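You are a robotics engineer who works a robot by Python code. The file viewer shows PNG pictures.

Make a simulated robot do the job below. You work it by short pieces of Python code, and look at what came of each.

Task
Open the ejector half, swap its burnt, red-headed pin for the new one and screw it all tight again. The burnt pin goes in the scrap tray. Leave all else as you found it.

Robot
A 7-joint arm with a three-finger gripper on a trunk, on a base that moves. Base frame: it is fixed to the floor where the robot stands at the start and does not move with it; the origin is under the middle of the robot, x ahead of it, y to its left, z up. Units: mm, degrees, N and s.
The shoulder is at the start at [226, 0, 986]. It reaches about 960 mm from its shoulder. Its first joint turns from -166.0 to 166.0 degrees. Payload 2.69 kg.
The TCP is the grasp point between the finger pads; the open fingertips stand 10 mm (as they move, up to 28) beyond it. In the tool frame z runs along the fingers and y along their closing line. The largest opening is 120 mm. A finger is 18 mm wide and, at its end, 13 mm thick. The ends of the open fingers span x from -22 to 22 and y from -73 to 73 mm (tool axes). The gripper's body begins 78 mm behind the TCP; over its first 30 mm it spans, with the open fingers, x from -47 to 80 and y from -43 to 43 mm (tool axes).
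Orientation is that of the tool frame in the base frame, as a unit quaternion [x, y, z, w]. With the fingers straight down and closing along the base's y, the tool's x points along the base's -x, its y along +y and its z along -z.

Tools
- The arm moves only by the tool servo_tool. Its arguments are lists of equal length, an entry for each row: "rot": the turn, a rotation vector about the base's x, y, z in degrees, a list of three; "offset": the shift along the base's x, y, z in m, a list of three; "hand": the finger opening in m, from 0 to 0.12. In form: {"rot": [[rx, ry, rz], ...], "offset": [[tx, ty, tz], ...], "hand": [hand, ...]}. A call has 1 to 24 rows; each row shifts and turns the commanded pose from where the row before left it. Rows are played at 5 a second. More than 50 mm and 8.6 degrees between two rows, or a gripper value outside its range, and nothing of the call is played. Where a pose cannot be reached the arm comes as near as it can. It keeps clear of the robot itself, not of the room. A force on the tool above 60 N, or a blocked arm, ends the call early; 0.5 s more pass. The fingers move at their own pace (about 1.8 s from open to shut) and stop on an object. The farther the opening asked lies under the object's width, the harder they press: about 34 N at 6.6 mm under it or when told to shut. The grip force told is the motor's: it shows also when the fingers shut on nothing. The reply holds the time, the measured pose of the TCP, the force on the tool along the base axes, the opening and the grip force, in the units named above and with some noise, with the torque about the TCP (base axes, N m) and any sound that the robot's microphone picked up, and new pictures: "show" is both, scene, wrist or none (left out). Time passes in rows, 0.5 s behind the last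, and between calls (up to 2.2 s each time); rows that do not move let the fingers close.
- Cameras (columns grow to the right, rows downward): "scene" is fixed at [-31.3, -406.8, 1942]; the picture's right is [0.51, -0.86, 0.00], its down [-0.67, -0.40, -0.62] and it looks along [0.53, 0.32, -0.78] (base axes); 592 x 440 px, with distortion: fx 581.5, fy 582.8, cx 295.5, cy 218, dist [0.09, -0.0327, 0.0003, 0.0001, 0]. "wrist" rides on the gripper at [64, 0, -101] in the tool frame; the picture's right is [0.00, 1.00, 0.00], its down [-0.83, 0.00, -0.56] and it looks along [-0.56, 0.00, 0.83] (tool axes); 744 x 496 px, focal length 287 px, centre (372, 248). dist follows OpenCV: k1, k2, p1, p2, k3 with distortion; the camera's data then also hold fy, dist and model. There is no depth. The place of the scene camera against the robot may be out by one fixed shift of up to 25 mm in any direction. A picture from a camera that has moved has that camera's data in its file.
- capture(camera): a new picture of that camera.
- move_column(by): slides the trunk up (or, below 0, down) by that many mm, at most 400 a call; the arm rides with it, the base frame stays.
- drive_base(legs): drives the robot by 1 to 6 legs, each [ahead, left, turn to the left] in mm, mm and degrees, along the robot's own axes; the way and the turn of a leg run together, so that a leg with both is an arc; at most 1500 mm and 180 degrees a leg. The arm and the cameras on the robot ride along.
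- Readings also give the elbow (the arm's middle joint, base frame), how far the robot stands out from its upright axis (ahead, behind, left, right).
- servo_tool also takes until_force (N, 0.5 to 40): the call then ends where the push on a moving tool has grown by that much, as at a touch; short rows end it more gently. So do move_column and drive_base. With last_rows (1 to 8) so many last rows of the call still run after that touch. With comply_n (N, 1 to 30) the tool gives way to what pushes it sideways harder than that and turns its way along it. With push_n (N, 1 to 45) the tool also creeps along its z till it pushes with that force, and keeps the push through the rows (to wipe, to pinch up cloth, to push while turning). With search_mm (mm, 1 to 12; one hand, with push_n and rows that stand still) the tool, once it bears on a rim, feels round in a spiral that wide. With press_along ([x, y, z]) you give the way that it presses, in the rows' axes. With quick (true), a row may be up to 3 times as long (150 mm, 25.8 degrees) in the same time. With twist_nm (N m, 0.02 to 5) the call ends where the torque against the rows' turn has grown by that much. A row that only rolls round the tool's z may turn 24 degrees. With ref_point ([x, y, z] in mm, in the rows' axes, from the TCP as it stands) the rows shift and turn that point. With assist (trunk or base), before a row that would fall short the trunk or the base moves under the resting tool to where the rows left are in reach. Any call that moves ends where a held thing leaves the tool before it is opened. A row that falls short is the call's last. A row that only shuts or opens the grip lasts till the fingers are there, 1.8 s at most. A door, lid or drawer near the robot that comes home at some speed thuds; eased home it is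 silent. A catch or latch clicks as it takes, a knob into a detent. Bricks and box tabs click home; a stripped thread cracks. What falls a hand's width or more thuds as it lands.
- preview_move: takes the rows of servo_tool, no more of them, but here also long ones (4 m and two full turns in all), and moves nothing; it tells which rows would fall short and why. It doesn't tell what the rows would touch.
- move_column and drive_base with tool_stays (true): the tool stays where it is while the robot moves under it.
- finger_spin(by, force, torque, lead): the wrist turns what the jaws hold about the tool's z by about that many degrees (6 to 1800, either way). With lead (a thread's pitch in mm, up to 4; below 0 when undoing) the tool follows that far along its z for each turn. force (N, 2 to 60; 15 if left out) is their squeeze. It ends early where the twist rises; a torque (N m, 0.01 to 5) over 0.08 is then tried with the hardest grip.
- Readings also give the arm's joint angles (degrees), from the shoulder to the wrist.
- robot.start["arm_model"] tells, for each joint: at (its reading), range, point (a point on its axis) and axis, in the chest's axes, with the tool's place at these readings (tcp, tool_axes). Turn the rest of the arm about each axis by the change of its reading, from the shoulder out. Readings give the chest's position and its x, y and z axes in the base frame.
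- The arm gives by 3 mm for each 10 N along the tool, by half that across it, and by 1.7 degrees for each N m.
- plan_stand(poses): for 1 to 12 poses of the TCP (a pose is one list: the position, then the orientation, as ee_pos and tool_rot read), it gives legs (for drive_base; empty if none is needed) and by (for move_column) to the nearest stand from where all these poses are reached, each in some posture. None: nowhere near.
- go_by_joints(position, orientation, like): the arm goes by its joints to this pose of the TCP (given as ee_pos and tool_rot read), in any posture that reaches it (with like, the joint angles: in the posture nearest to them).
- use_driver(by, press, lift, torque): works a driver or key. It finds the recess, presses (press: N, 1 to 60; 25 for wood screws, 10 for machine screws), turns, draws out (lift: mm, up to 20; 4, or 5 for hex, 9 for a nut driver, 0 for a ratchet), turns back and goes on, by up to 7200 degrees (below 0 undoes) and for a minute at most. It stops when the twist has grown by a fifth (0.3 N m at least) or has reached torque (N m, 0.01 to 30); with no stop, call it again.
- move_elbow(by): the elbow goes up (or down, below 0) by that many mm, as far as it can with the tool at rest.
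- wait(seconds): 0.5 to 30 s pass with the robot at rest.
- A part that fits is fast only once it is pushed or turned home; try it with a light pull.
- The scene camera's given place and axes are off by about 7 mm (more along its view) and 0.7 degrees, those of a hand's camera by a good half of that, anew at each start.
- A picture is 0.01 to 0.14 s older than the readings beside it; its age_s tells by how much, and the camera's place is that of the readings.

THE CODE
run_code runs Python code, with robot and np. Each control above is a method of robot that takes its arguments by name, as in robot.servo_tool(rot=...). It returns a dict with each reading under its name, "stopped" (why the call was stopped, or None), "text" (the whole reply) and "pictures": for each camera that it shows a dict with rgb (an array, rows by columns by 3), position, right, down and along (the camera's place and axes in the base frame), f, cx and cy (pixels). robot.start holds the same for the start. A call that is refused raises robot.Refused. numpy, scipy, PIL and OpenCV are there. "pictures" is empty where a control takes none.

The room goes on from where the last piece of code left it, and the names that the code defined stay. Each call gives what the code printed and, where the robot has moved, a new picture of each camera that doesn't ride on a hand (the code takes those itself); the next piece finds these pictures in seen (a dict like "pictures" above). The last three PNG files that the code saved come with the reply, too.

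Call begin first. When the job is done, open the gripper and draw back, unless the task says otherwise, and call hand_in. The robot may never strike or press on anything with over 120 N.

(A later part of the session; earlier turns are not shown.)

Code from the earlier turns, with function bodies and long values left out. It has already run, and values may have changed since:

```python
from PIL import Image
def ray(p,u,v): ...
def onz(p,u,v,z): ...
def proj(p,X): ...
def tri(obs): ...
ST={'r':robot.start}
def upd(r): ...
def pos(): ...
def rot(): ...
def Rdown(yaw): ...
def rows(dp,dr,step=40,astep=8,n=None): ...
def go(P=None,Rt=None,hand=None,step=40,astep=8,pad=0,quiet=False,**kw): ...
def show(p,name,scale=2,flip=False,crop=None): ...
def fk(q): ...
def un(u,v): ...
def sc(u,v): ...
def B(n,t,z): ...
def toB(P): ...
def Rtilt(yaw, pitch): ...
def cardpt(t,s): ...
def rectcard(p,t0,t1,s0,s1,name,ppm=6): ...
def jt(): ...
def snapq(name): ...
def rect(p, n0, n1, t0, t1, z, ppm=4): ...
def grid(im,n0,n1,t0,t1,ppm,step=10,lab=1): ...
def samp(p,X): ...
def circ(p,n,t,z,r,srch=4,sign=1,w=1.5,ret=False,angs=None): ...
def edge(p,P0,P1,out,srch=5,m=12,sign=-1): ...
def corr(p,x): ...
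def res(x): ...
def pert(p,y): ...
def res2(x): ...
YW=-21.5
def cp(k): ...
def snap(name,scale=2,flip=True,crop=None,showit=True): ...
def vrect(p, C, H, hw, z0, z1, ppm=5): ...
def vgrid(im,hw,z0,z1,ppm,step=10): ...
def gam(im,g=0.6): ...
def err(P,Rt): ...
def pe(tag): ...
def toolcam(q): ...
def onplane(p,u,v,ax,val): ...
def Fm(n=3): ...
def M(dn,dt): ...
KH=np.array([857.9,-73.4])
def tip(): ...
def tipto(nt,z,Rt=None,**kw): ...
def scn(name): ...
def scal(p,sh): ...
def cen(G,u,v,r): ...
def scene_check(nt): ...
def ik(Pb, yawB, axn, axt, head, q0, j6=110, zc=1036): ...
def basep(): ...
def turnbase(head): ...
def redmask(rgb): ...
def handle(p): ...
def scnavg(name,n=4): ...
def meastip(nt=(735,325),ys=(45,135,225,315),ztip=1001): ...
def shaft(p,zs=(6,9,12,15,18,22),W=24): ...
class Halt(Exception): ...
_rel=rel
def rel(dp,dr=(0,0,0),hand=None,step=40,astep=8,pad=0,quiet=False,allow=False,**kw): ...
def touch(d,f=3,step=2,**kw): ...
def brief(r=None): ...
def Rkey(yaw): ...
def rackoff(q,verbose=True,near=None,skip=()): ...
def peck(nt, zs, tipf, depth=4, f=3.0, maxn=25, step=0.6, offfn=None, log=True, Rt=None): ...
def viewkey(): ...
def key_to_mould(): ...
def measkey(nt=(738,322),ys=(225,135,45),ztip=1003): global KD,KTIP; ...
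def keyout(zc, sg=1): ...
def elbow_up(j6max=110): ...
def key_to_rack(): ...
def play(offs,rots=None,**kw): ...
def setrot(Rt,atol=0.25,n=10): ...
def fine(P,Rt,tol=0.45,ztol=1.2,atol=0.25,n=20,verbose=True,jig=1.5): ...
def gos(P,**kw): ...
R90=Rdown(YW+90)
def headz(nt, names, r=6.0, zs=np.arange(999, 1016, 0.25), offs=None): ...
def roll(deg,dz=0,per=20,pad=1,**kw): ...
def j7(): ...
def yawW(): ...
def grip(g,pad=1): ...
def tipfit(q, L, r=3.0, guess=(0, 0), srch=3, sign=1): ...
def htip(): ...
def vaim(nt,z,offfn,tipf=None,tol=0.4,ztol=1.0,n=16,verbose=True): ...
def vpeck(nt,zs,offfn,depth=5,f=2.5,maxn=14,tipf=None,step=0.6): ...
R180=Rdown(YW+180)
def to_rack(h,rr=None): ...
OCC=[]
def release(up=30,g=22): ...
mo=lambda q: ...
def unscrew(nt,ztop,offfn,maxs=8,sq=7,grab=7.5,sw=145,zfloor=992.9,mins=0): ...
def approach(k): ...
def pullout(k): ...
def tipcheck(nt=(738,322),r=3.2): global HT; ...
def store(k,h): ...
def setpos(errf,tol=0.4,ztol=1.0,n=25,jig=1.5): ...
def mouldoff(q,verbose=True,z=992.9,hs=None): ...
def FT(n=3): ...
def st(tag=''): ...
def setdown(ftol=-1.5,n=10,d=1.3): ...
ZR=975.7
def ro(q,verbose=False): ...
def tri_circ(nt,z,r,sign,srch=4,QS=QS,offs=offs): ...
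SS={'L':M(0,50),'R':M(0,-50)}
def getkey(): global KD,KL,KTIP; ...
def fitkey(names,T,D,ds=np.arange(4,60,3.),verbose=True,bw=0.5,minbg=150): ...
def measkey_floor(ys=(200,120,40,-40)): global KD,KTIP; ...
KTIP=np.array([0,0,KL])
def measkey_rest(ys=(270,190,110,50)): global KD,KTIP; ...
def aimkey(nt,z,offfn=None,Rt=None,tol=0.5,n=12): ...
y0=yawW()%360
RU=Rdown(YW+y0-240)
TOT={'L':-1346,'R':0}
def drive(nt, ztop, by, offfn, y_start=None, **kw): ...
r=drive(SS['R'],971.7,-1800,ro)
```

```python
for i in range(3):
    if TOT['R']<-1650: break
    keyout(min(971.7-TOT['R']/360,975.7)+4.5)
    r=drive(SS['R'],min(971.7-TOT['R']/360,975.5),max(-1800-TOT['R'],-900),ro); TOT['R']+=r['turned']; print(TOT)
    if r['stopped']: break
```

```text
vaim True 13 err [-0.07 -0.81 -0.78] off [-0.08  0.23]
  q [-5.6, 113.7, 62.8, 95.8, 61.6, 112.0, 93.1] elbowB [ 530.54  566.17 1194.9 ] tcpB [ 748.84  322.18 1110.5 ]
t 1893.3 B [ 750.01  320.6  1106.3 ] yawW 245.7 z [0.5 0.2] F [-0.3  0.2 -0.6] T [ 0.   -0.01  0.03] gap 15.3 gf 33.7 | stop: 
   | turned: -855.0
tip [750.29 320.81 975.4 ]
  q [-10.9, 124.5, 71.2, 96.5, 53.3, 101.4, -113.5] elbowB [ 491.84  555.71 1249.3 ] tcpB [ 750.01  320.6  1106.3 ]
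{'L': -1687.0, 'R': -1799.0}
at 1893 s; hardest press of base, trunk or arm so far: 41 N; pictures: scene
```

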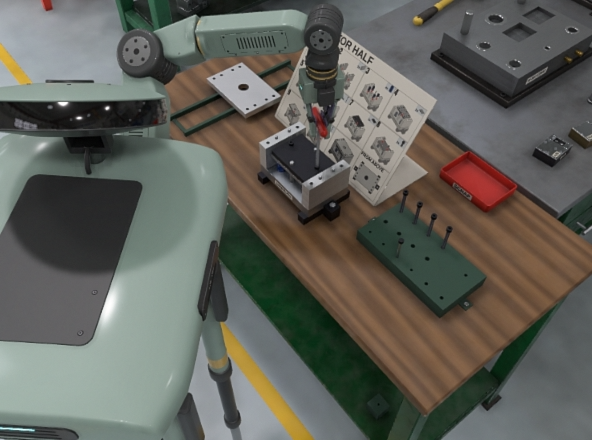

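```python
keyout(990); 
def headviews():
    go(B(750,370,1125),Rdown(YW+180),quiet=True); gos(B(735,370,1120),pad=3)
    q=snap('hv',showit=False); o=ro(q,True)
    ims=[]
    for k in 'LR':
        for z in (972,975.5,978):
            n,t=SS[k]; ims.append(grid(gam(rect(q,n-12+o[0],n+12+o[0],t-12+o[1],t+12+o[1],z,16),0.4),n-12,n+12,t-12,t+12,16,2,2))
    Image.fromarray(np.vstack([np.hstack(ims[:3]),np.hstack(ims[3:])])).save('all.png')
headviews()
```

```text
mould offsets [[1.54, -0.95], [1.66, -0.8], [1.13, -0.69], [1.11, -0.59]]
at 1898 s; hardest press of base, trunk or arm so far: 41 N; pictures: scene, all.png
```

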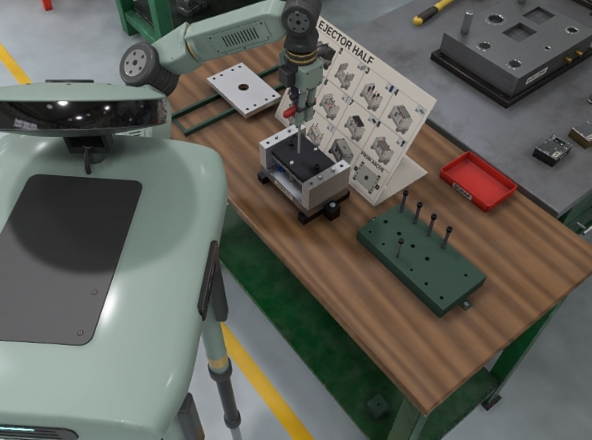

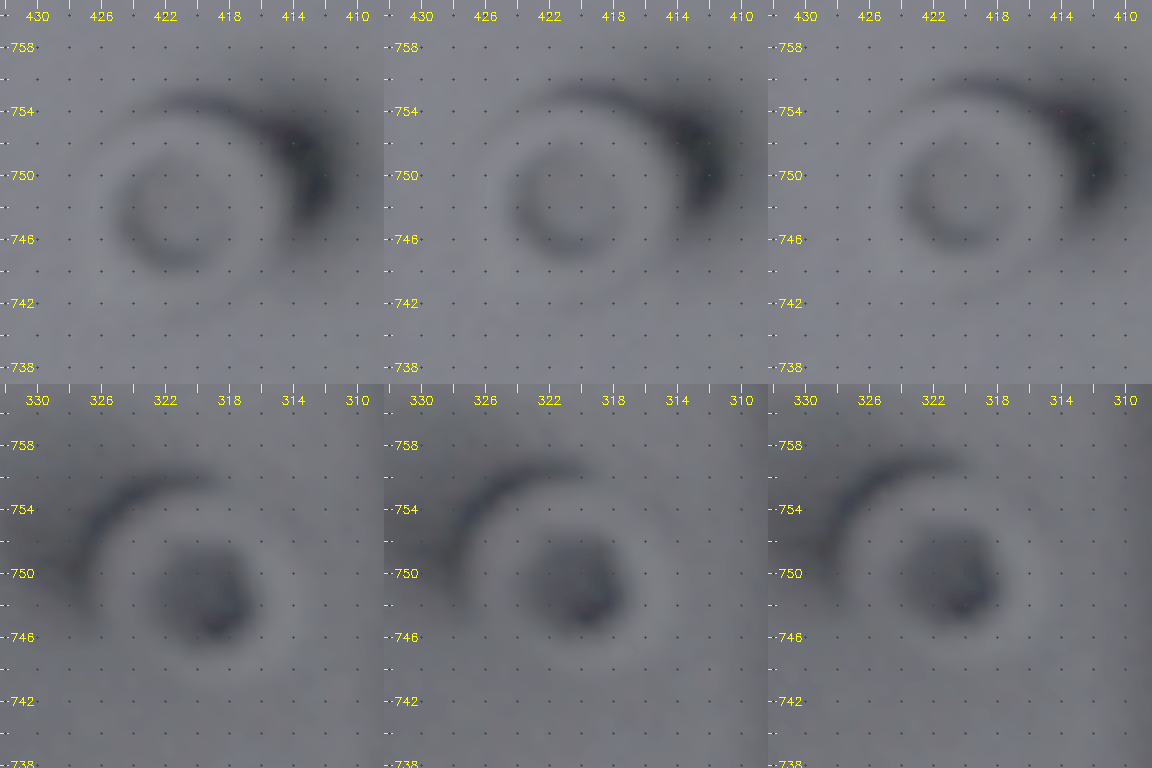

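```python
def probe(nt,z0,zmin):
    gos(B(*nt,990)-rot().apply(KTIP)); vaim(nt,z0,ro,tip,tol=0.7,ztol=2,n=5,verbose=False)
    r=_rel([0,0,zmin-tip()[2]],step=1.5,until_force=2.5,quiet=True); Fm(); z=tip()[2]; rel([0,0,990-z],quiet=True); return round(z,1)
import io,contextlib
def qprobe(*a):
    with contextlib.redirect_stdout(io.StringIO()): return probe(*a)
print('plate',qprobe(M(0,0),968,958),'L',qprobe(SS['L']+[4,0],983,970),'R',qprobe(SS['R']+[4,0],983,970))
```

```text
plate 964.4 L 977.7 R 977.2
at 1915 s; hardest press of base, trunk or arm so far: 41 N; pictures: scene
```

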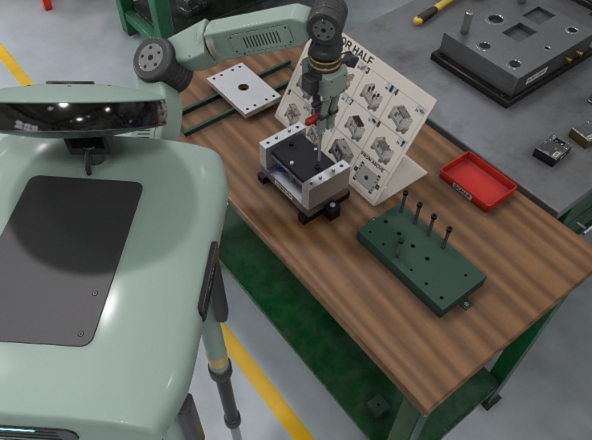

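```python
gos(B(*SS['R'],986)-rot().apply(KTIP))
r=drive(SS['R'],977.0,-720,ro); TOT['R']+=r['turned']; print(TOT)
keyout(990); go(None,R180,quiet=True)
print('R',qprobe(SS['R']+[4,0],985,970),qprobe(SS['R']+[-4,0],985,970))
```

```text
vaim True 5 err [-0.28  0.18  0.5 ] off [-0.1   0.55]
  q [-5.1, 114.4, 63.1, 94.8, 61.4, 112.4, 126.3] elbowB [ 531.13  562.85 1192.9 ] tcpB [ 749.68  320.9  1111.9 ]
t 1982.3 B [ 748.36  321.77 1111.1 ] yawW 268.4 z [ 0.5 -0.1] F [-0.48 -0.41 -1.3 ] T [ 0.03 -0.02 -0.01] gap 15.3 gf 33.9 | stop: 
   | turned: -361.0
tip [748.8  321.15 980.2 ]
  q [-11.0, 124.7, 70.5, 95.6, 53.0, 102.1, -135.9] elbowB [ 491.47  555.02 1246.2 ] tcpB [ 748.36  321.77 1111.1 ]
{'L': -1687.0, 'R': -2160.0}
R 978.3 978.1
at 2000 s; hardest press of base, trunk or arm so far: 41 N; pictures: scene
```

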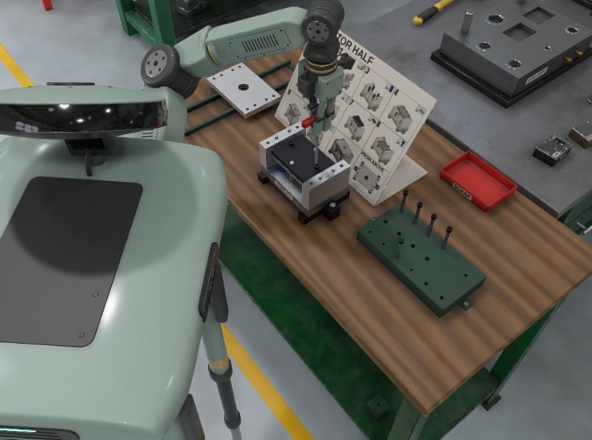

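```python
ZT={'R':978.2,'L':977.7}
def more(k,by=-900):
    gos(B(*SS[k],ZT[k]+9)-rot().apply(KTIP))
    r=drive(SS[k],ZT[k]-0.5,by,ro); TOT[k]+=r['turned']
    keyout(992); go(None,R180,quiet=True)
    a=qprobe(SS[k]+[4,0],ZT[k]+7,970),qprobe(SS[k]+[-4,0],ZT[k]+7,970); ZT[k]=max(a) if abs(a[0]-a[1])>1.2 else np.mean(a); print('>>>',k,TOT[k],a)
more('R'); more('R')
```

```text
vaim True 3 err [ 0.22  0.5  -0.1 ] off [ 0.15 -0.26]
  q [-4.8, 113.0, 62.0, 95.4, 62.3, 113.2, 125.3] elbowB [ 534.09  566.2  1191.5 ] tcpB [ 749.38  320.03 1113.2 ]
t 2060.6 B [ 750.2   320.68 1105.6 ] yawW 215.4 z [0.4 0.1] F [-0.35 -0.47 -0.7 ] T [ 0.   -0.01 -0.03] gap 15.3 gf 33.5 | stop: 
   | turned: -898.0
tip [750.22 321.12 974.7 ]
  q [-11.0, 124.5, 71.3, 96.3, 53.1, 101.3, -83.0] elbowB [ 489.16  558.08 1248.1 ] tcpB [ 750.2   320.68 1105.6 ]
>>> R -3058.0 (np.float64(978.2), np.float64(978.3))
vaim True 4 err [-0.28 -0.22  0.35] off [0.52 0.71]
  q [-4.7, 112.8, 62.0, 94.9, 62.4, 113.6, 125.6] elbowB [ 534.67  565.57 1191.4 ] tcpB [ 750.71  322.07 1112.8 ]
t 2131.8 B [ 749.53  319.66 1109.1 ] yawW 266.9 z [0.1 0.3] F [ 0.8  -0.11 -0.5 ] T [ 0.03 -0.01  0.02] gap 15.3 gf 33.6 | stop: 
   | turned: -564.0
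tip [749.05 320.01 978.2 ]
  q [-10.5, 124.8, 71.2, 95.5, 53.1, 102.2, -134.4] elbowB [ 493.87  553.62 1248.6 ] tcpB [ 749.53  319.66 1109.1 ]
>>> R -3622.0 (np.float64(977.9), np.float64(979.5))
at 2150 s; hardest press of base, trunk or arm so far: 41 N; pictures: scene
```

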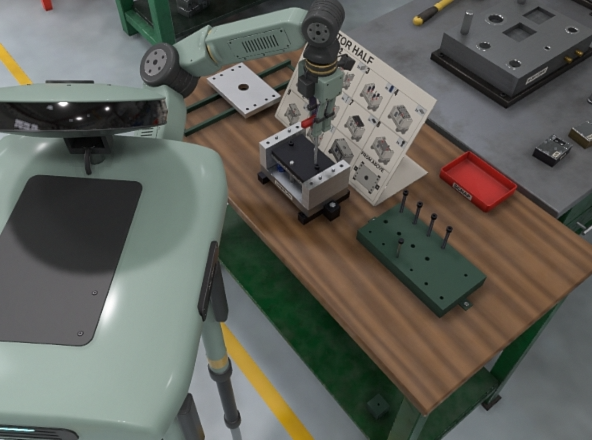

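```python
gos(B(*SS['L'],992)-rot().apply(KTIP)); turnbase(58)
more('L')
if TOT['L']>-2500: more('L',-600)
```

```text
base [160.32 157.1   58.2 ]
  q [0.0, 115.7, 66.4, 86.3, 63.5, 112.8, -39.5] elbowB [ 477.02  599.87 1203.3 ] tcpB [ 749.54  420.28 1122.4 ]
vaim True 5 err [0.31 0.35 0.8 ] off [0.12 1.47]
  q [0.0, 113.3, 65.5, 88.1, 65.2, 113.3, 79.1] elbowB [ 479.09  606.21 1191.8 ] tcpB [ 748.16  421.56 1111.8 ]
t 2221.7 B [ 747.03  425.96 1108.9 ] yawW 129.1 z [ 0.9 -0.1] F [-0.61  0.18 -0.5 ] T [ 0.01 -0.03  0.01] gap 15.3 gf 33.4 | stop: the bit has found no recess
   | mean force: [0.12, 0.02, 2.81]
   | turned: 0.0
   | stopped: the bit has found no recess
tip [749.37 426.51 978.02]
  q [-3.0, 116.8, 68.7, 89.5, 62.2, 108.5, 12.1] elbowB [ 460.58  612.   1209.3 ] tcpB [ 747.03  425.96 1108.9 ]
>>> L -1687.0 (np.float64(979.2), np.float64(978.7))
vaim True 4 err [ 0.21 -0.08 -0.25] off [-0.22  0.42]
  q [0.2, 113.5, 65.5, 87.8, 65.1, 113.3, 78.8] elbowB [ 482.26  608.25 1194.  ] tcpB [ 748.12  421.12 1114.1 ]
t 2301.1 B [ 748.96  421.99 1110.3 ] yawW 284.2 z [0.2 0.6] F [ 0.24  0.74 -0.2 ] T [-0.    0.01 -0.01] gap 15.3 gf 34.0 | stop: 
   | turned: -411.0
tip [748.75 422.64 979.4 ]
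  q [-4.4, 124.8, 75.9, 88.5, 55.2, 102.5, -139.1] elbowB [ 445.28  589.53 1248.8 ] tcpB [ 748.96  421.99 1110.3 ]
>>> L -2098.0 (np.float64(978.5), np.float64(977.8))
at 2322 s; hardest press of base, trunk or arm so far: 41 N; pictures: scene
```

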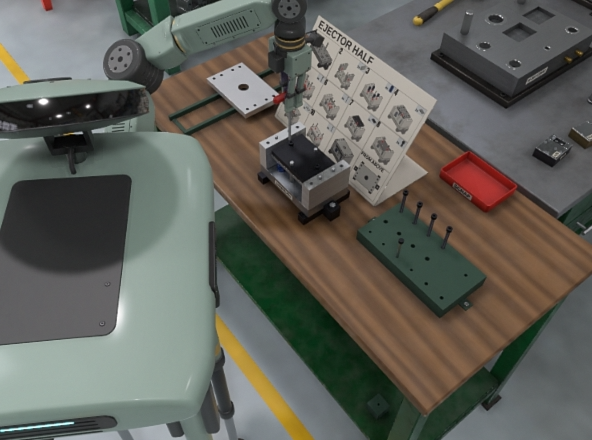

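```python
ZT['L']=978.2
more('L',-480)
gos(B(745,500,1130)); 
measkey_rest()
```

```text
vaim True 3 err [-0.01 -0.01  0.  ] off [ 0.64 -0.51]
  q [0.4, 113.2, 65.3, 87.9, 65.5, 113.5, 78.8] elbowB [ 482.49  607.15 1195.6 ] tcpB [ 749.15  419.37 1113.1 ]
t 2378.5 B [ 749.42  420.56 1110.7 ] yawW 276.4 z [0.3 0.5] F [-0.3  -0.34 -0.6 ] T [ 0.01 -0.01 -0.01] gap 15.3 gf 34.4 | stop: 
   | turned: -91.0
tip [749.45 421.14 979.8 ]
  q [-4.5, 124.9, 76.0, 88.7, 55.1, 102.2, -131.2] elbowB [ 448.14  591.01 1250.1 ] tcpB [ 749.42  420.56 1110.7 ]
>>> L -2189.0 (np.float64(977.6), np.float64(977.3))
  q [-11.1, 107.0, 78.2, 65.3, 79.1, 107.1, 129.9] elbowB [ 432.81  658.05 1148.1 ] tcpB [ 776.83  694.69 1028.2 ]
tip [ -1.84  -0.36 130.9 ] dir deg [-0.26 -0.23] bias [-2.43 -0.02] n 51 rms 0.3319553370498895 line at z=0 [-1.24  0.16  0.  ]
at 2412 s; hardest press of base, trunk or arm so far: 41 N; pictures: scene, all.png
```

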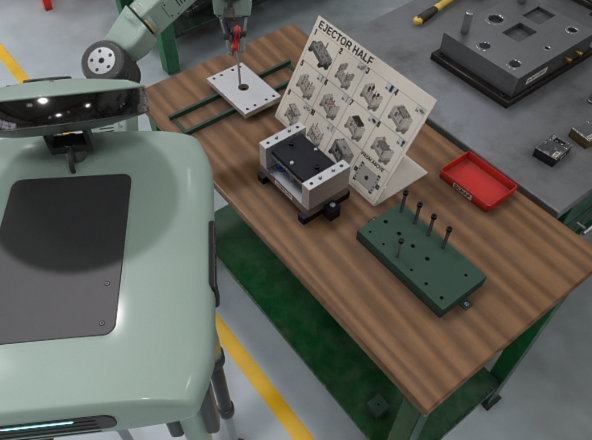

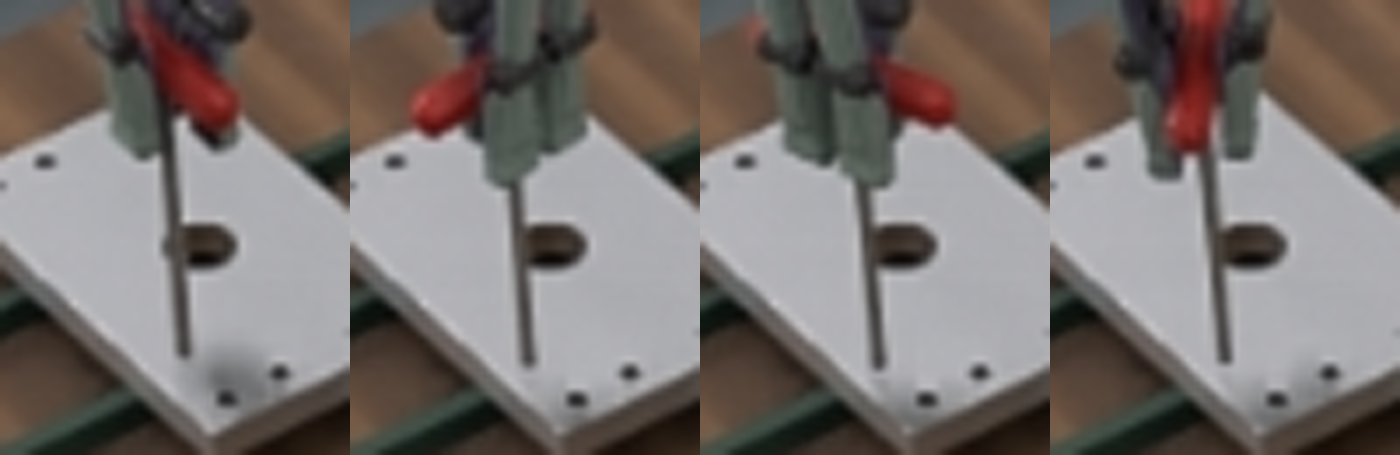

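```python
gos(B(745,500,1130)); go(B(*SS['L'],1125),Rdown(YW+60),quiet=True)
ZT['L']=977.8
more('L',-480)
```

```text
vaim True 2 err [-0.29  0.44  0.8 ] off [0.1  0.27]
  q [-2.8, 119.8, 71.1, 88.5, 59.3, 107.2, 82.1] elbowB [ 462.69  602.5  1225.5 ] tcpB [ 747.96  418.57 1111.9 ]
t 2465.2 B [ 750.37  420.62 1105.3 ] yawW 171.6 z [-0.1 -0.2] F [-0.15 -0.71 -0.4 ] T [-0.03 -0.   -0.01] gap 15.0 gf 34.5 | stop: 
   | turned: -478.0
tip [748.4  420.68 974.4 ]
  q [-4.5, 124.5, 76.5, 88.7, 54.8, 101.9, -26.3] elbowB [ 445.87  590.74 1244.5 ] tcpB [ 750.37  420.62 1105.3 ]
>>> L -2667.0 (np.float64(977.1), np.float64(979.0))
at 2479 s; hardest press of base, trunk or arm so far: 41 N; pictures: scene
```

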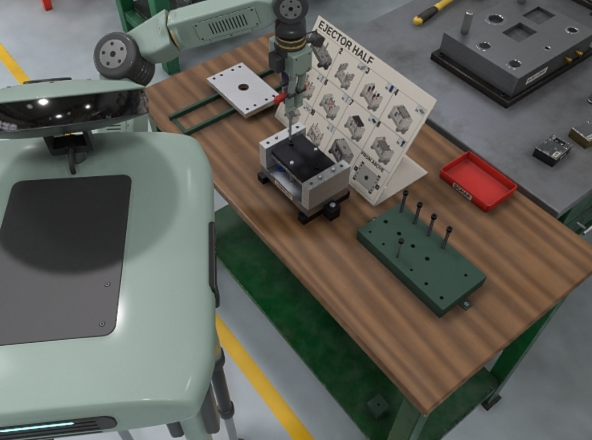

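```python
def key_to_rack():
    go(B(740,320,1146),R180,quiet=True)
    if basep()[2]>48: turnbase(45)
    gos(B(740,200,1146))
    go(B(800,130,1112),Rkey(180),quiet=True)
    turnbase(15)
    Rt=Rkey(180)
    go(B(835,-60,1105),Rt,quiet=True); go(B(*KH,1060),Rt,quiet=True); go(B(*KH,1030),Rt,quiet=True); setrot(Rt,0.25)
    of=lambda q: rackoff(q,False,near=KH,skip=OCC)
    if not vpeck(KH,888.6,of,tipf=tip,f=3,step=0.8): raise Halt('no hole')
    r=touch([0,0,-32],5,step=3); print(toB(tip()),Fm())
    if tip()[2]>862: raise Halt('not at bottom')
    grip(20); grip(44)
    rel([0,0,70],step=15,quiet=True)
key_to_rack()
```

```text
base [158.67 157.18  44.7 ]
  q [-13.3, 120.2, 62.0, 94.8, 55.0, 111.1, -52.1] elbowB [ 507.91  558.65 1228.4 ] tcpB [ 736.28  318.83 1145.6 ]
base [157.41 163.25  14.8 ]
  q [-28.0, 113.0, 60.9, 97.2, 61.3, 112.8, -66.5] elbowB [ 636.19  414.93 1190.7 ] tcpB [ 796.99  129.59 1113.  ]
peck 0 [-0.71 -1.8 ] dz -1.0 F [-0.37 -0.15  0.4 ] stop
peck 1 [0.01 0.24] dz -0.7 F [ 0.18  0.61 -0.2 ] stop
peck 2 [ 1.76 -0.36] dz -0.1 F [0.05 1.21 0.6 ] stop
peck 3 [-0.74  0.21] dz -0.6 F [ 0.35 -0.61  0.3 ] stop
peck 4 [ 0.53 -0.52] dz -0.5 F [ 0.11 -0.28 -0.3 ] stop
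peck 5 [-0.55  0.19] dz -0.0 F [0.16 0.93 0.2 ] stop
peck 6 [-0.24  1.61] dz -1.0 F [-0.89  0.07 -0.3 ] stop
peck 7 [ 0.88 -0.14] dz -1.2 F [0.16 0.93 1.1 ] stop
peck 8 [1.52 0.51] dz -0.5 F [-1.19  0.27  0.3 ] stop
peck 9 [-0.63 -1.23] dz 0.7 F [ 0.04 -0.09  0.2 ] stop
peck 10 [-0.65  2.07] dz -0.3 F [-0.41  0.48 -0.4 ] stop
peck 11 [ 0.37 -0.61] dz -1.3 F [-0.02 -0.22  0.  ] stop
peck 12 [ 1.6  -1.78] dz -1.1 F [-0.26  0.65  0.7 ] stop
peck 13 [-1.21  0.05] dz -4.6 F [-0.08  1.26 -0.9 ] 
t 2615.8 B [857.86 -73.92 988.4 ] yawW 179.6 z [ 0.3 -0.3] F [-0.72 -0.08  0.5 ] T [-0.02  0.09  0.01] gap 14.8 gf 33.6 | stop: stopped in row 11: the force on the tool changed by as much as was ask
[856.68 -74.23 857.49] [-0.4  -0.05  0.25]
at 2620 s; hardest press of base, trunk or arm so far: 41 N; pictures: scene
```

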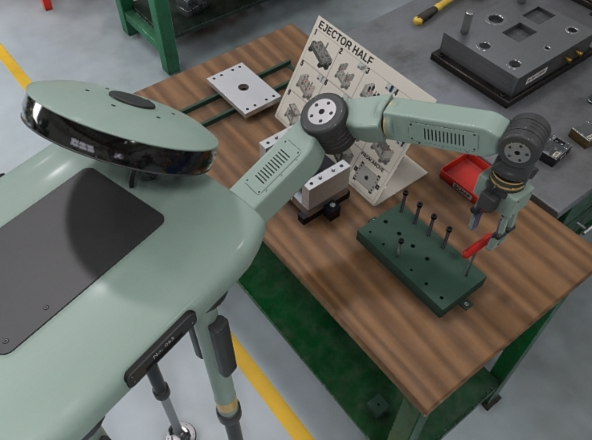

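```python
gos(B(800,100,1070)); turnbase(44)
go(B(*M(0,-84.5),1040),R90,hand=95,quiet=True); gos(B(*M(0,-84.5),1003),pad=1); setrot(R90,0.2)
r=touch([0,0,-22],2.5,step=1.5); Fm(); E96=pos()[2]-ZR; print('ext',E96,ST['r']['finger_gap'])
q=snap('b1')
rel([0,0,35],quiet=True)
```

```text
base [162.14 157.4   44.2 ]
  q [21.7, 118.0, 79.4, 81.8, 63.2, 102.9, -65.6] elbowB [ 627.78  402.37 1205.7 ] tcpB [ 802.84   97.23 1070.4 ]
t 2635.2 B [752.38 285.11 993.7 ] yawW 89.9 z [0. 0.] F [0.59 0.67 0.9 ] T [ 0.01 -0.03 -0.05] gap 94.3 gf 0.0 | stop: stopped in row 7: the force on the tool changed by as much as was aske
ext 18.0 94.3
at 2637 s; hardest press of base, trunk or arm so far: 41 N; pictures: scene, b1.png
```

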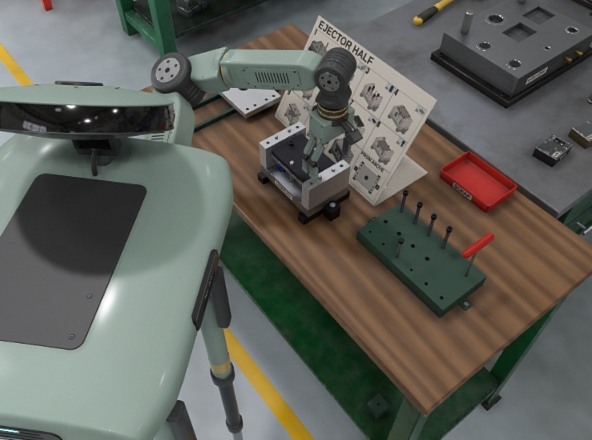

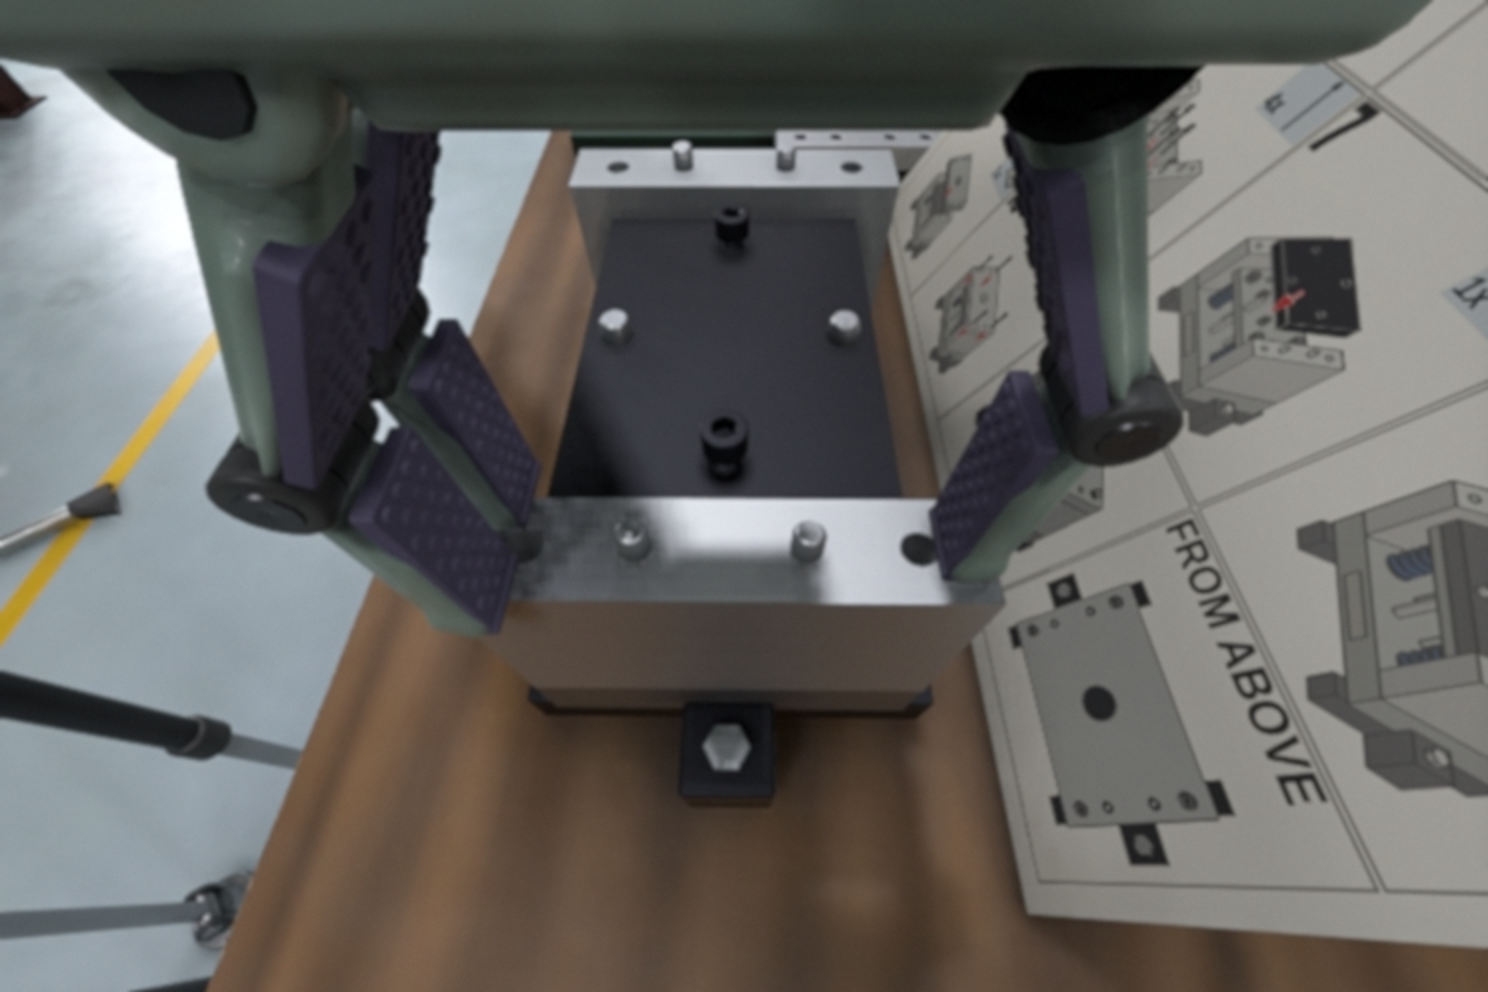

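```python
grip(110)
gos(B(*M(0,0),1020)); gos(B(*M(0,0),990),step=10,pad=1); setrot(R90,0.2)
vaim(M(0,0),985,ro,pos,tol=1.0,n=4)
rel([0,0,-13],step=3,until_force=3,quiet=True)
vaim(M(0,0),971.8,ro,pos,tol=0.45,ztol=0.5,n=20)
q=snap('b2'); ro(q,True)
grip(100); grip(93,2); st(); grip(0,3); st()
BG0=pos().copy()
```

```text
vaim True 3 err [0.53 0.31 0.3 ] off [0.3  0.62]
vaim True 12 err [-0.25  0.38  0.5 ] off [-0.22  1.12]
mould offsets [[-0.39, 1.2], [-0.11, 0.98]]
 B [749.15 371.06 971.4 ] tilt(z->n,t) [-0.1   0.06] yaw 89.9 F [-0.24  0.25  0.28] T [ 0.   -0.01  0.  ] gap 96.2
 B [749.15 371.06 971.4 ] tilt(z->n,t) [-0.1   0.06] yaw 89.9 F [-0.1   0.13  0.47] T [-0.05  0.21 -0.05] gap 96.2
at 2657 s; hardest press of base, trunk or arm so far: 41 N; pictures: scene, b2.png
```

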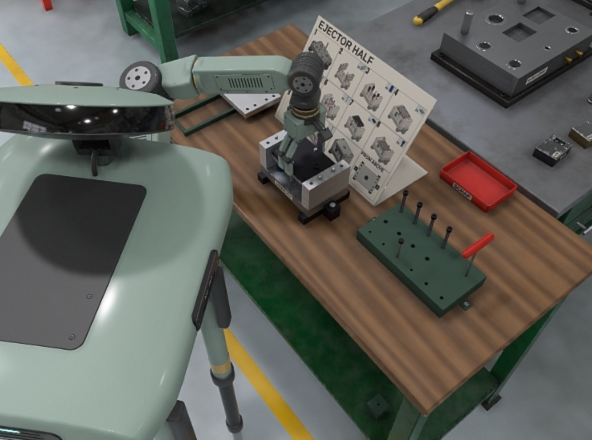

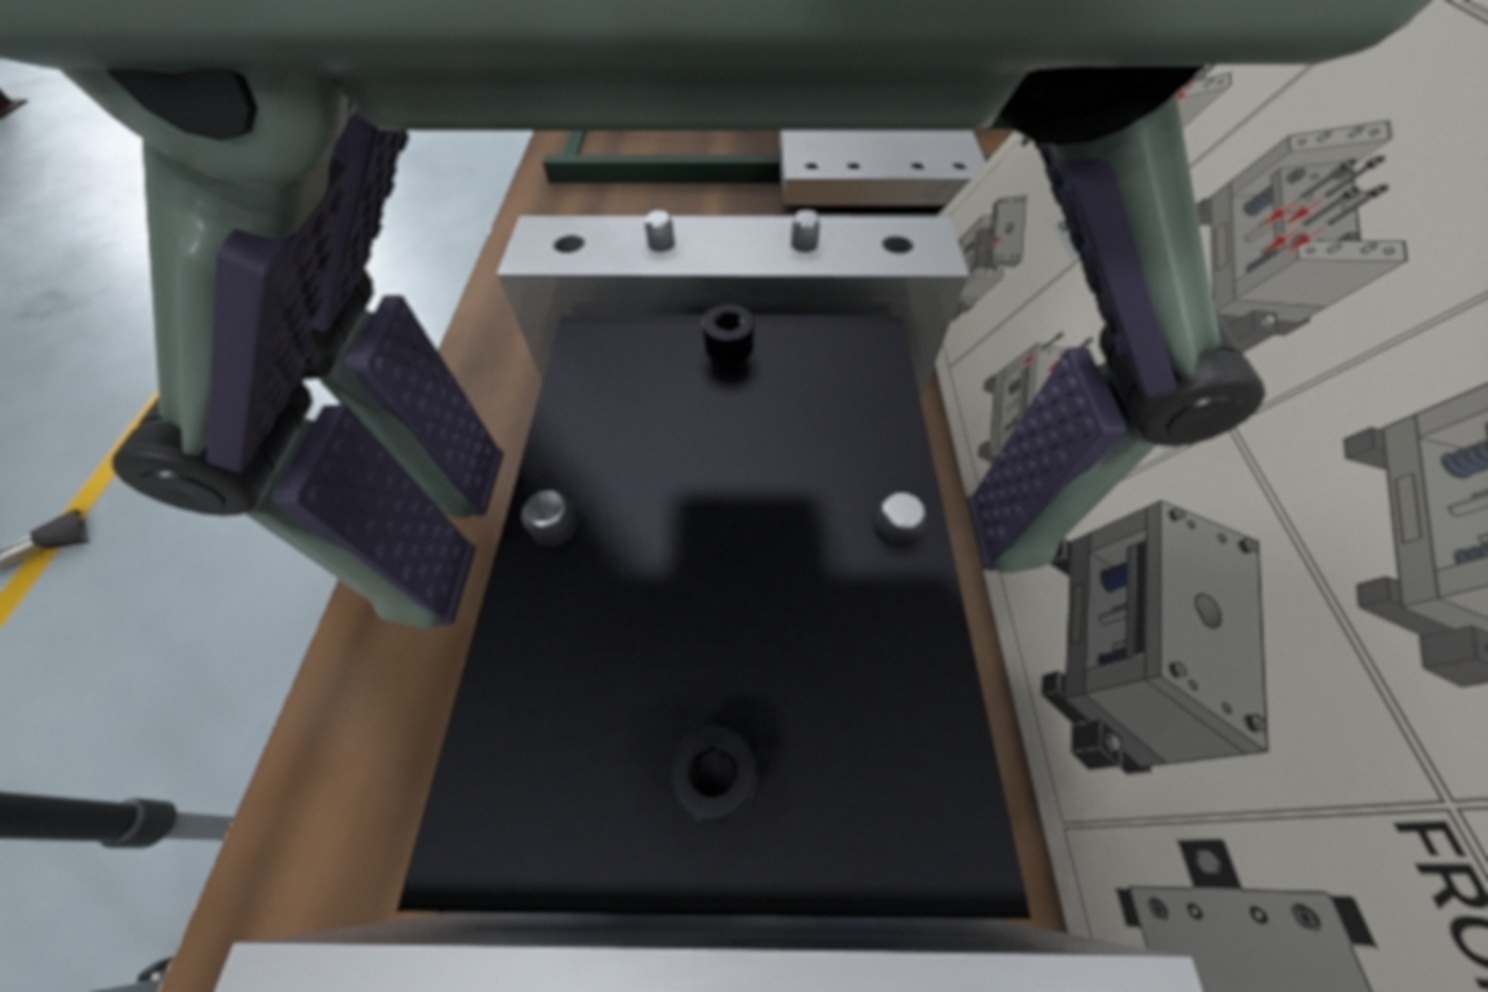

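```python
for i in range(7):
    rel([0,0,2],quiet=True); F_,T_=st()
    if F_[2]<-16: break
q=snap('b3'); 
p=scnavg('x'); Image.fromarray(p['avg'].astype(np.uint8)).crop((245,110,365,230)).resize((960,960),Image.BICUBIC).save('sc.png')
```

```text
B [749.24 371.09 971.5 ] tilt(z->n,t) [-0.1   0.06] yaw 89.9 F [-0.58 -0.29 -5.67] T [-0.14  0.09 -0.04] gap 96.2
 B [749.58 371.34 971.5 ] tilt(z->n,t) [-0.1   0.06] yaw 89.9 F [ -1.03  -0.29 -11.89] T [ 0.06 -0.02 -0.01] gap 96.2
 B [750.21 371.37 972.9 ] tilt(z->n,t) [-0.25  0.03] yaw 89.9 F [ -2.59  -0.54 -13.44] T [ 0.01  0.01 -0.03] gap 96.2
 B [750.19 371.15 974.6 ] tilt(z->n,t) [-0.25  0.03] yaw 89.9 F [ -2.41  -0.77 -13.77] T [ 0.01  0.02 -0.  ] gap 96.2
 B [750.69 371.79 976.1 ] tilt(z->n,t) [-0.25  0.03] yaw 89.9 F [ -2.45  -0.87 -13.75] T [-0.    0.   -0.05] gap 96.2
 B [749.35 371.89 978.8 ] tilt(z->n,t) [-0.25  0.03] yaw 89.9 F [  0.11   0.2  -13.07] T [ 0.04 -0.02  0.01] gap 96.2
 B [750.36 371.54 979.7 ] tilt(z->n,t) [-0.25  0.03] yaw 89.9 F [ -0.08  -1.22 -13.29] T [-0.03 -0.   -0.04] gap 96.2
at 2667 s; hardest press of base, trunk or arm so far: 41 N; pictures: scene, b3.png, sc.png
```

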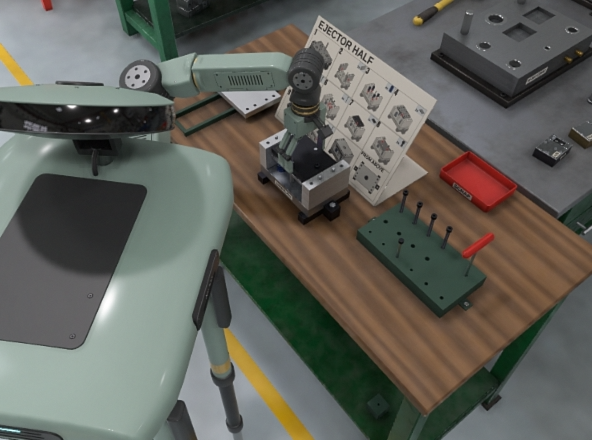

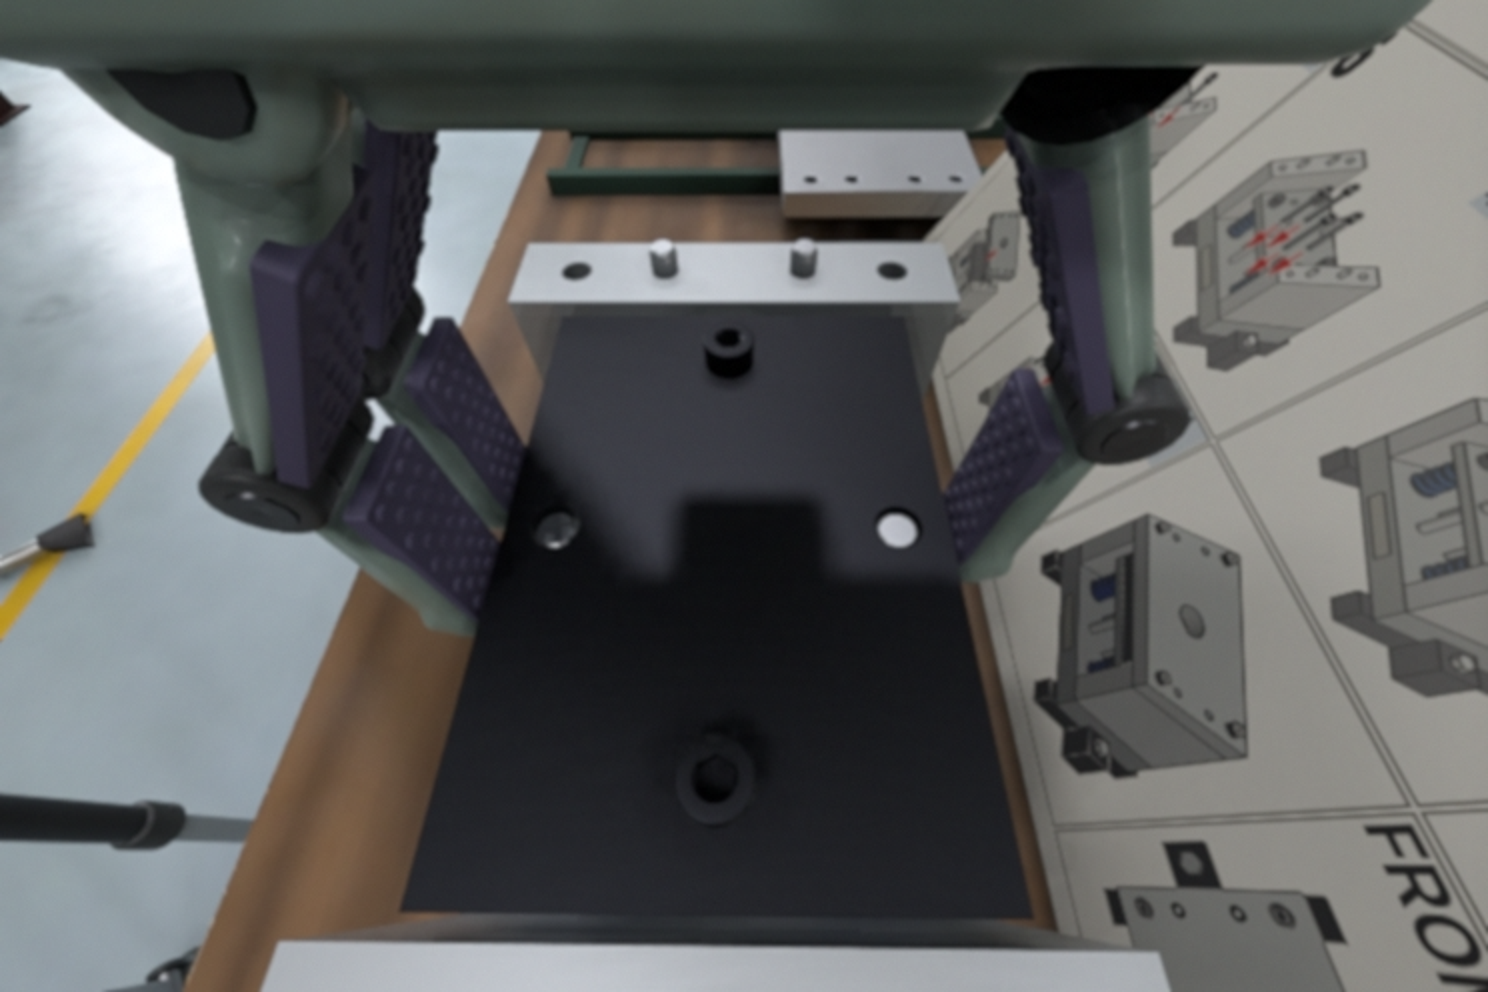

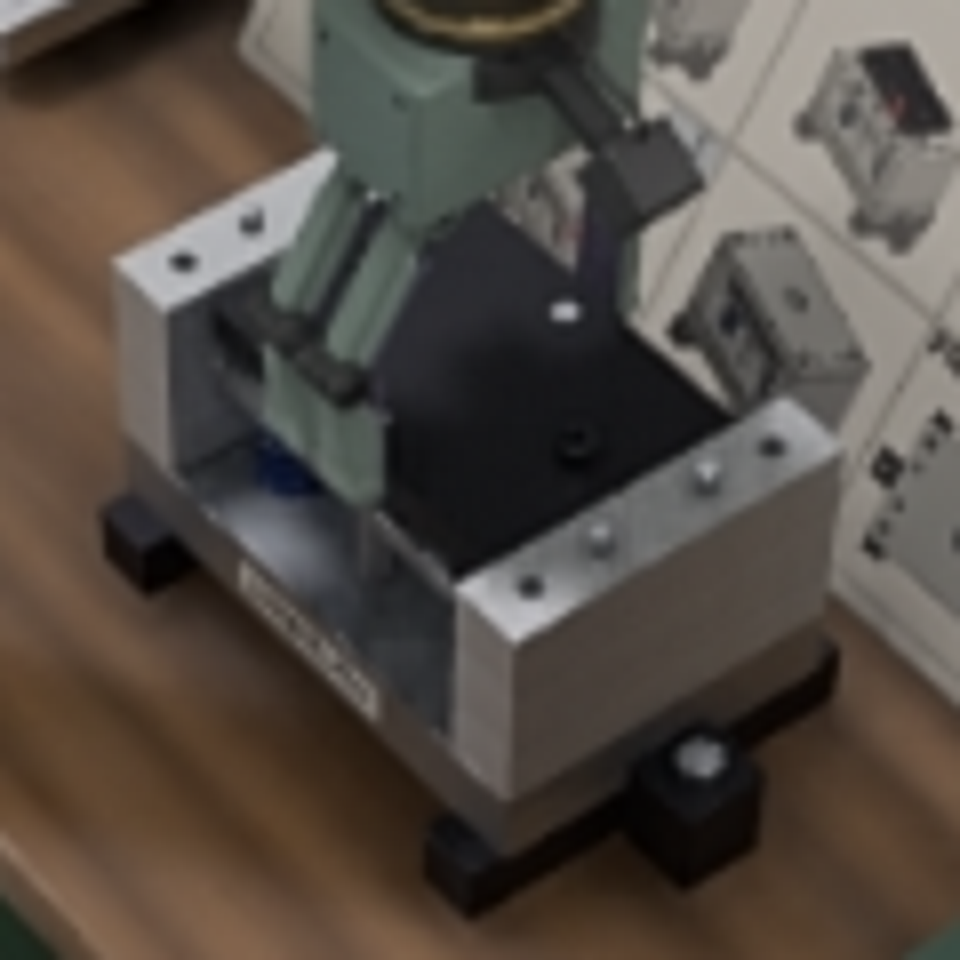

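```python
for i in range(4):
    rel([0,0,4],step=2,quiet=True); F_,T_=st()
    if F_[2]<-17.5: raise Halt('heavy')
rel([0,0,45],step=3,until_force=6,quiet=True); st()
q=snap('b4')
p=scnavg('x'); Image.fromarray(p['avg'].astype(np.uint8)).crop((245,100,365,220)).resize((960,960),Image.BICUBIC).save('sc.png')
```

```text
B [749.74 371.19 984.9 ] tilt(z->n,t) [-0.32 -0.06] yaw 89.9 F [ -2.19  -1.02 -13.44] T [ 0.01  0.03 -0.01] gap 96.2
 B [749.98 371.93 987.9 ] tilt(z->n,t) [-0.06 -0.1 ] yaw 89.9 F [  0.33  -2.6  -13.03] T [-0.05  0.03 -0.07] gap 96.2
 B [750.12 370.8  992.7 ] tilt(z->n,t) [-0.25  0.03] yaw 89.9 F [  0.11  -0.43 -13.37] T [ 0.04 -0.02 -0.02] gap 96.2
 B [749.35 372.43 996.  ] tilt(z->n,t) [-0.25  0.03] yaw 89.9 F [  0.1   -0.01 -12.78] T [-0.   -0.02 -0.01] gap 96.2
 B [ 750.11  371.88 1046.5 ] tilt(z->n,t) [-0.25  0.03] yaw 90.1 F [ -0.04  -0.21 -13.12] T [ 0.04 -0.01  0.01] gap 96.2
at 2679 s; hardest press of base, trunk or arm so far: 41 N; pictures: scene, b4.png, sc.png
```

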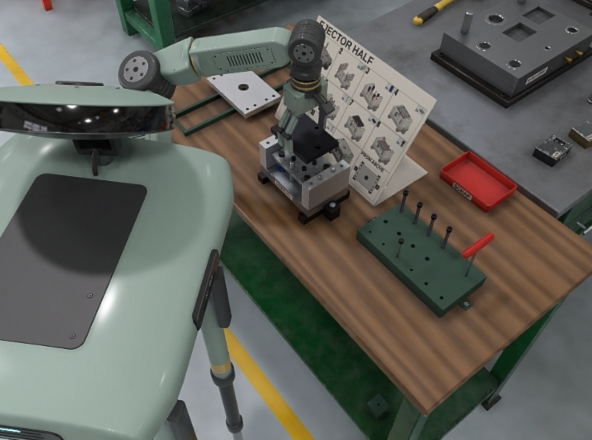

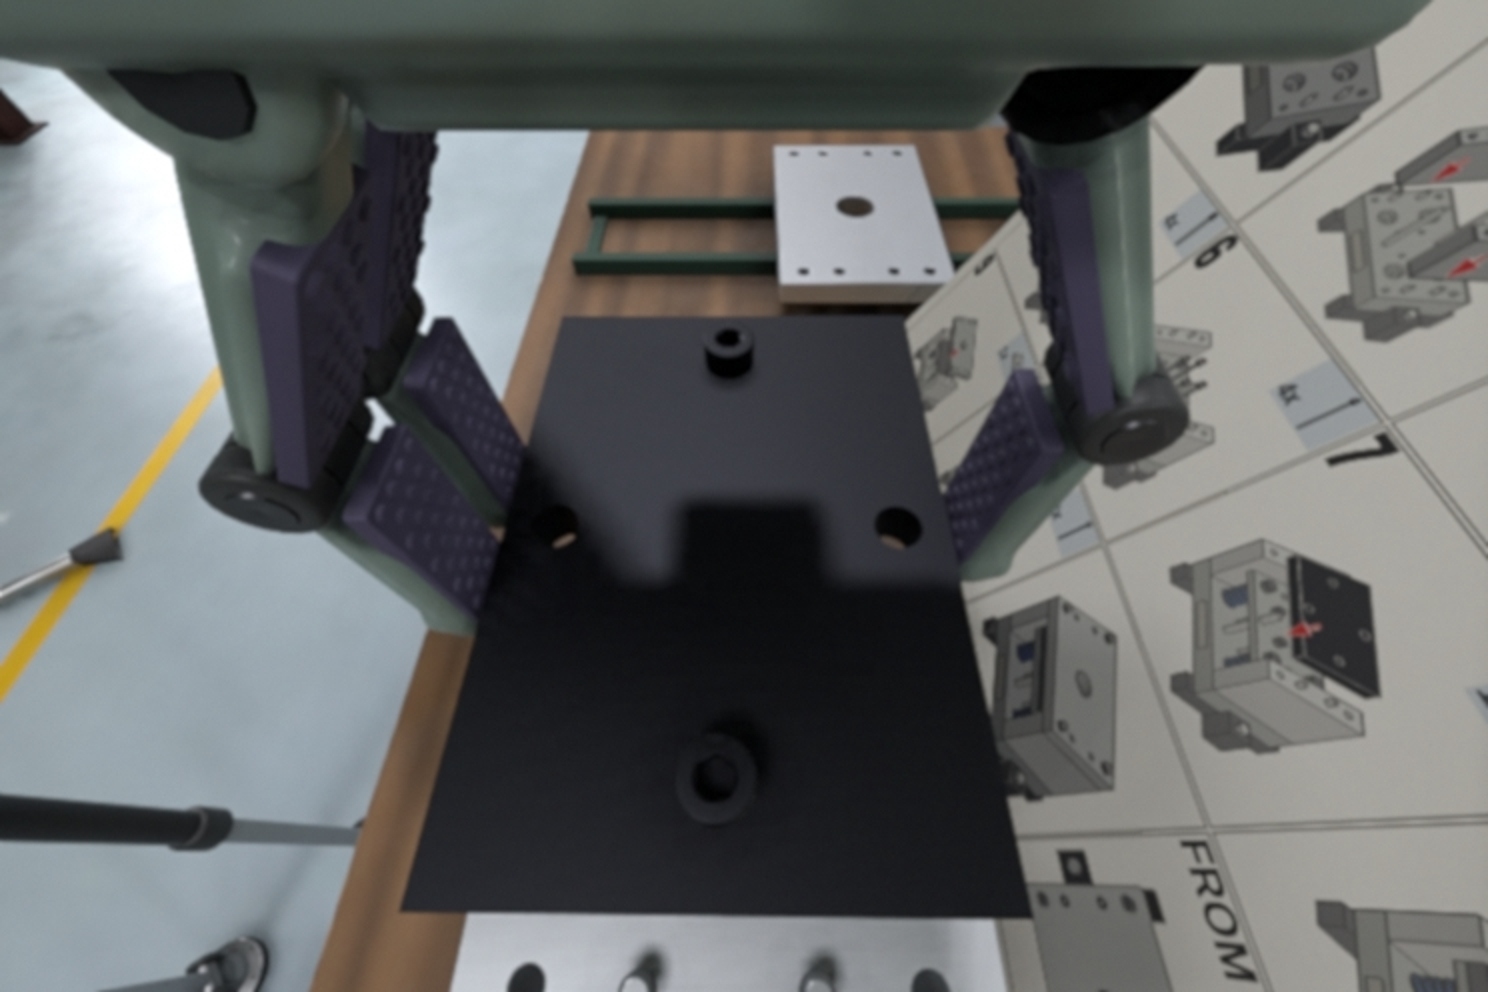

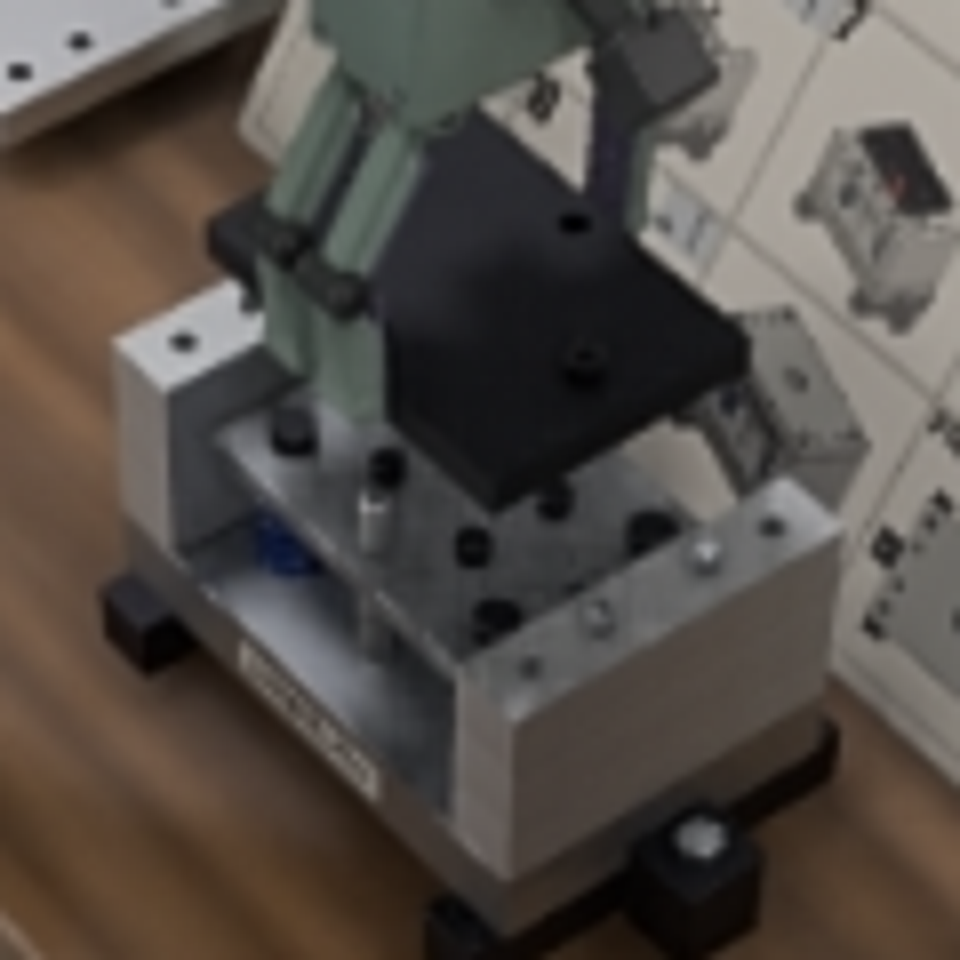

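```python
gos(B(720,500,1046),step=15); gos(B(685,700,1030),step=18); gos(B(682,759.3,960),step=15); gos(B(682,759.3,908),step=10,pad=1); st(); jt()
q=snap('b5')
Image.fromarray(grid(gam(rect(q,595,790,690,830,868,5.5),0.6),595,790,690,830,5.5,5,2)).save('all.png')
```

```text
B [682.18 759.99 908.1 ] tilt(z->n,t) [-0.25  0.03] yaw 89.9 F [  0.09   0.14 -13.12] T [ 0.02 -0.01  0.01] gap 96.2
  q [-50.0, 99.4, 83.8, 84.5, 81.3, 97.1, 97.8] elbowB [ 335.82  667.72 1094.6 ] tcpB [682.18 759.99 908.1 ]
at 2689 s; hardest press of base, trunk or arm so far: 41 N; pictures: scene, b5.png, all.png
```

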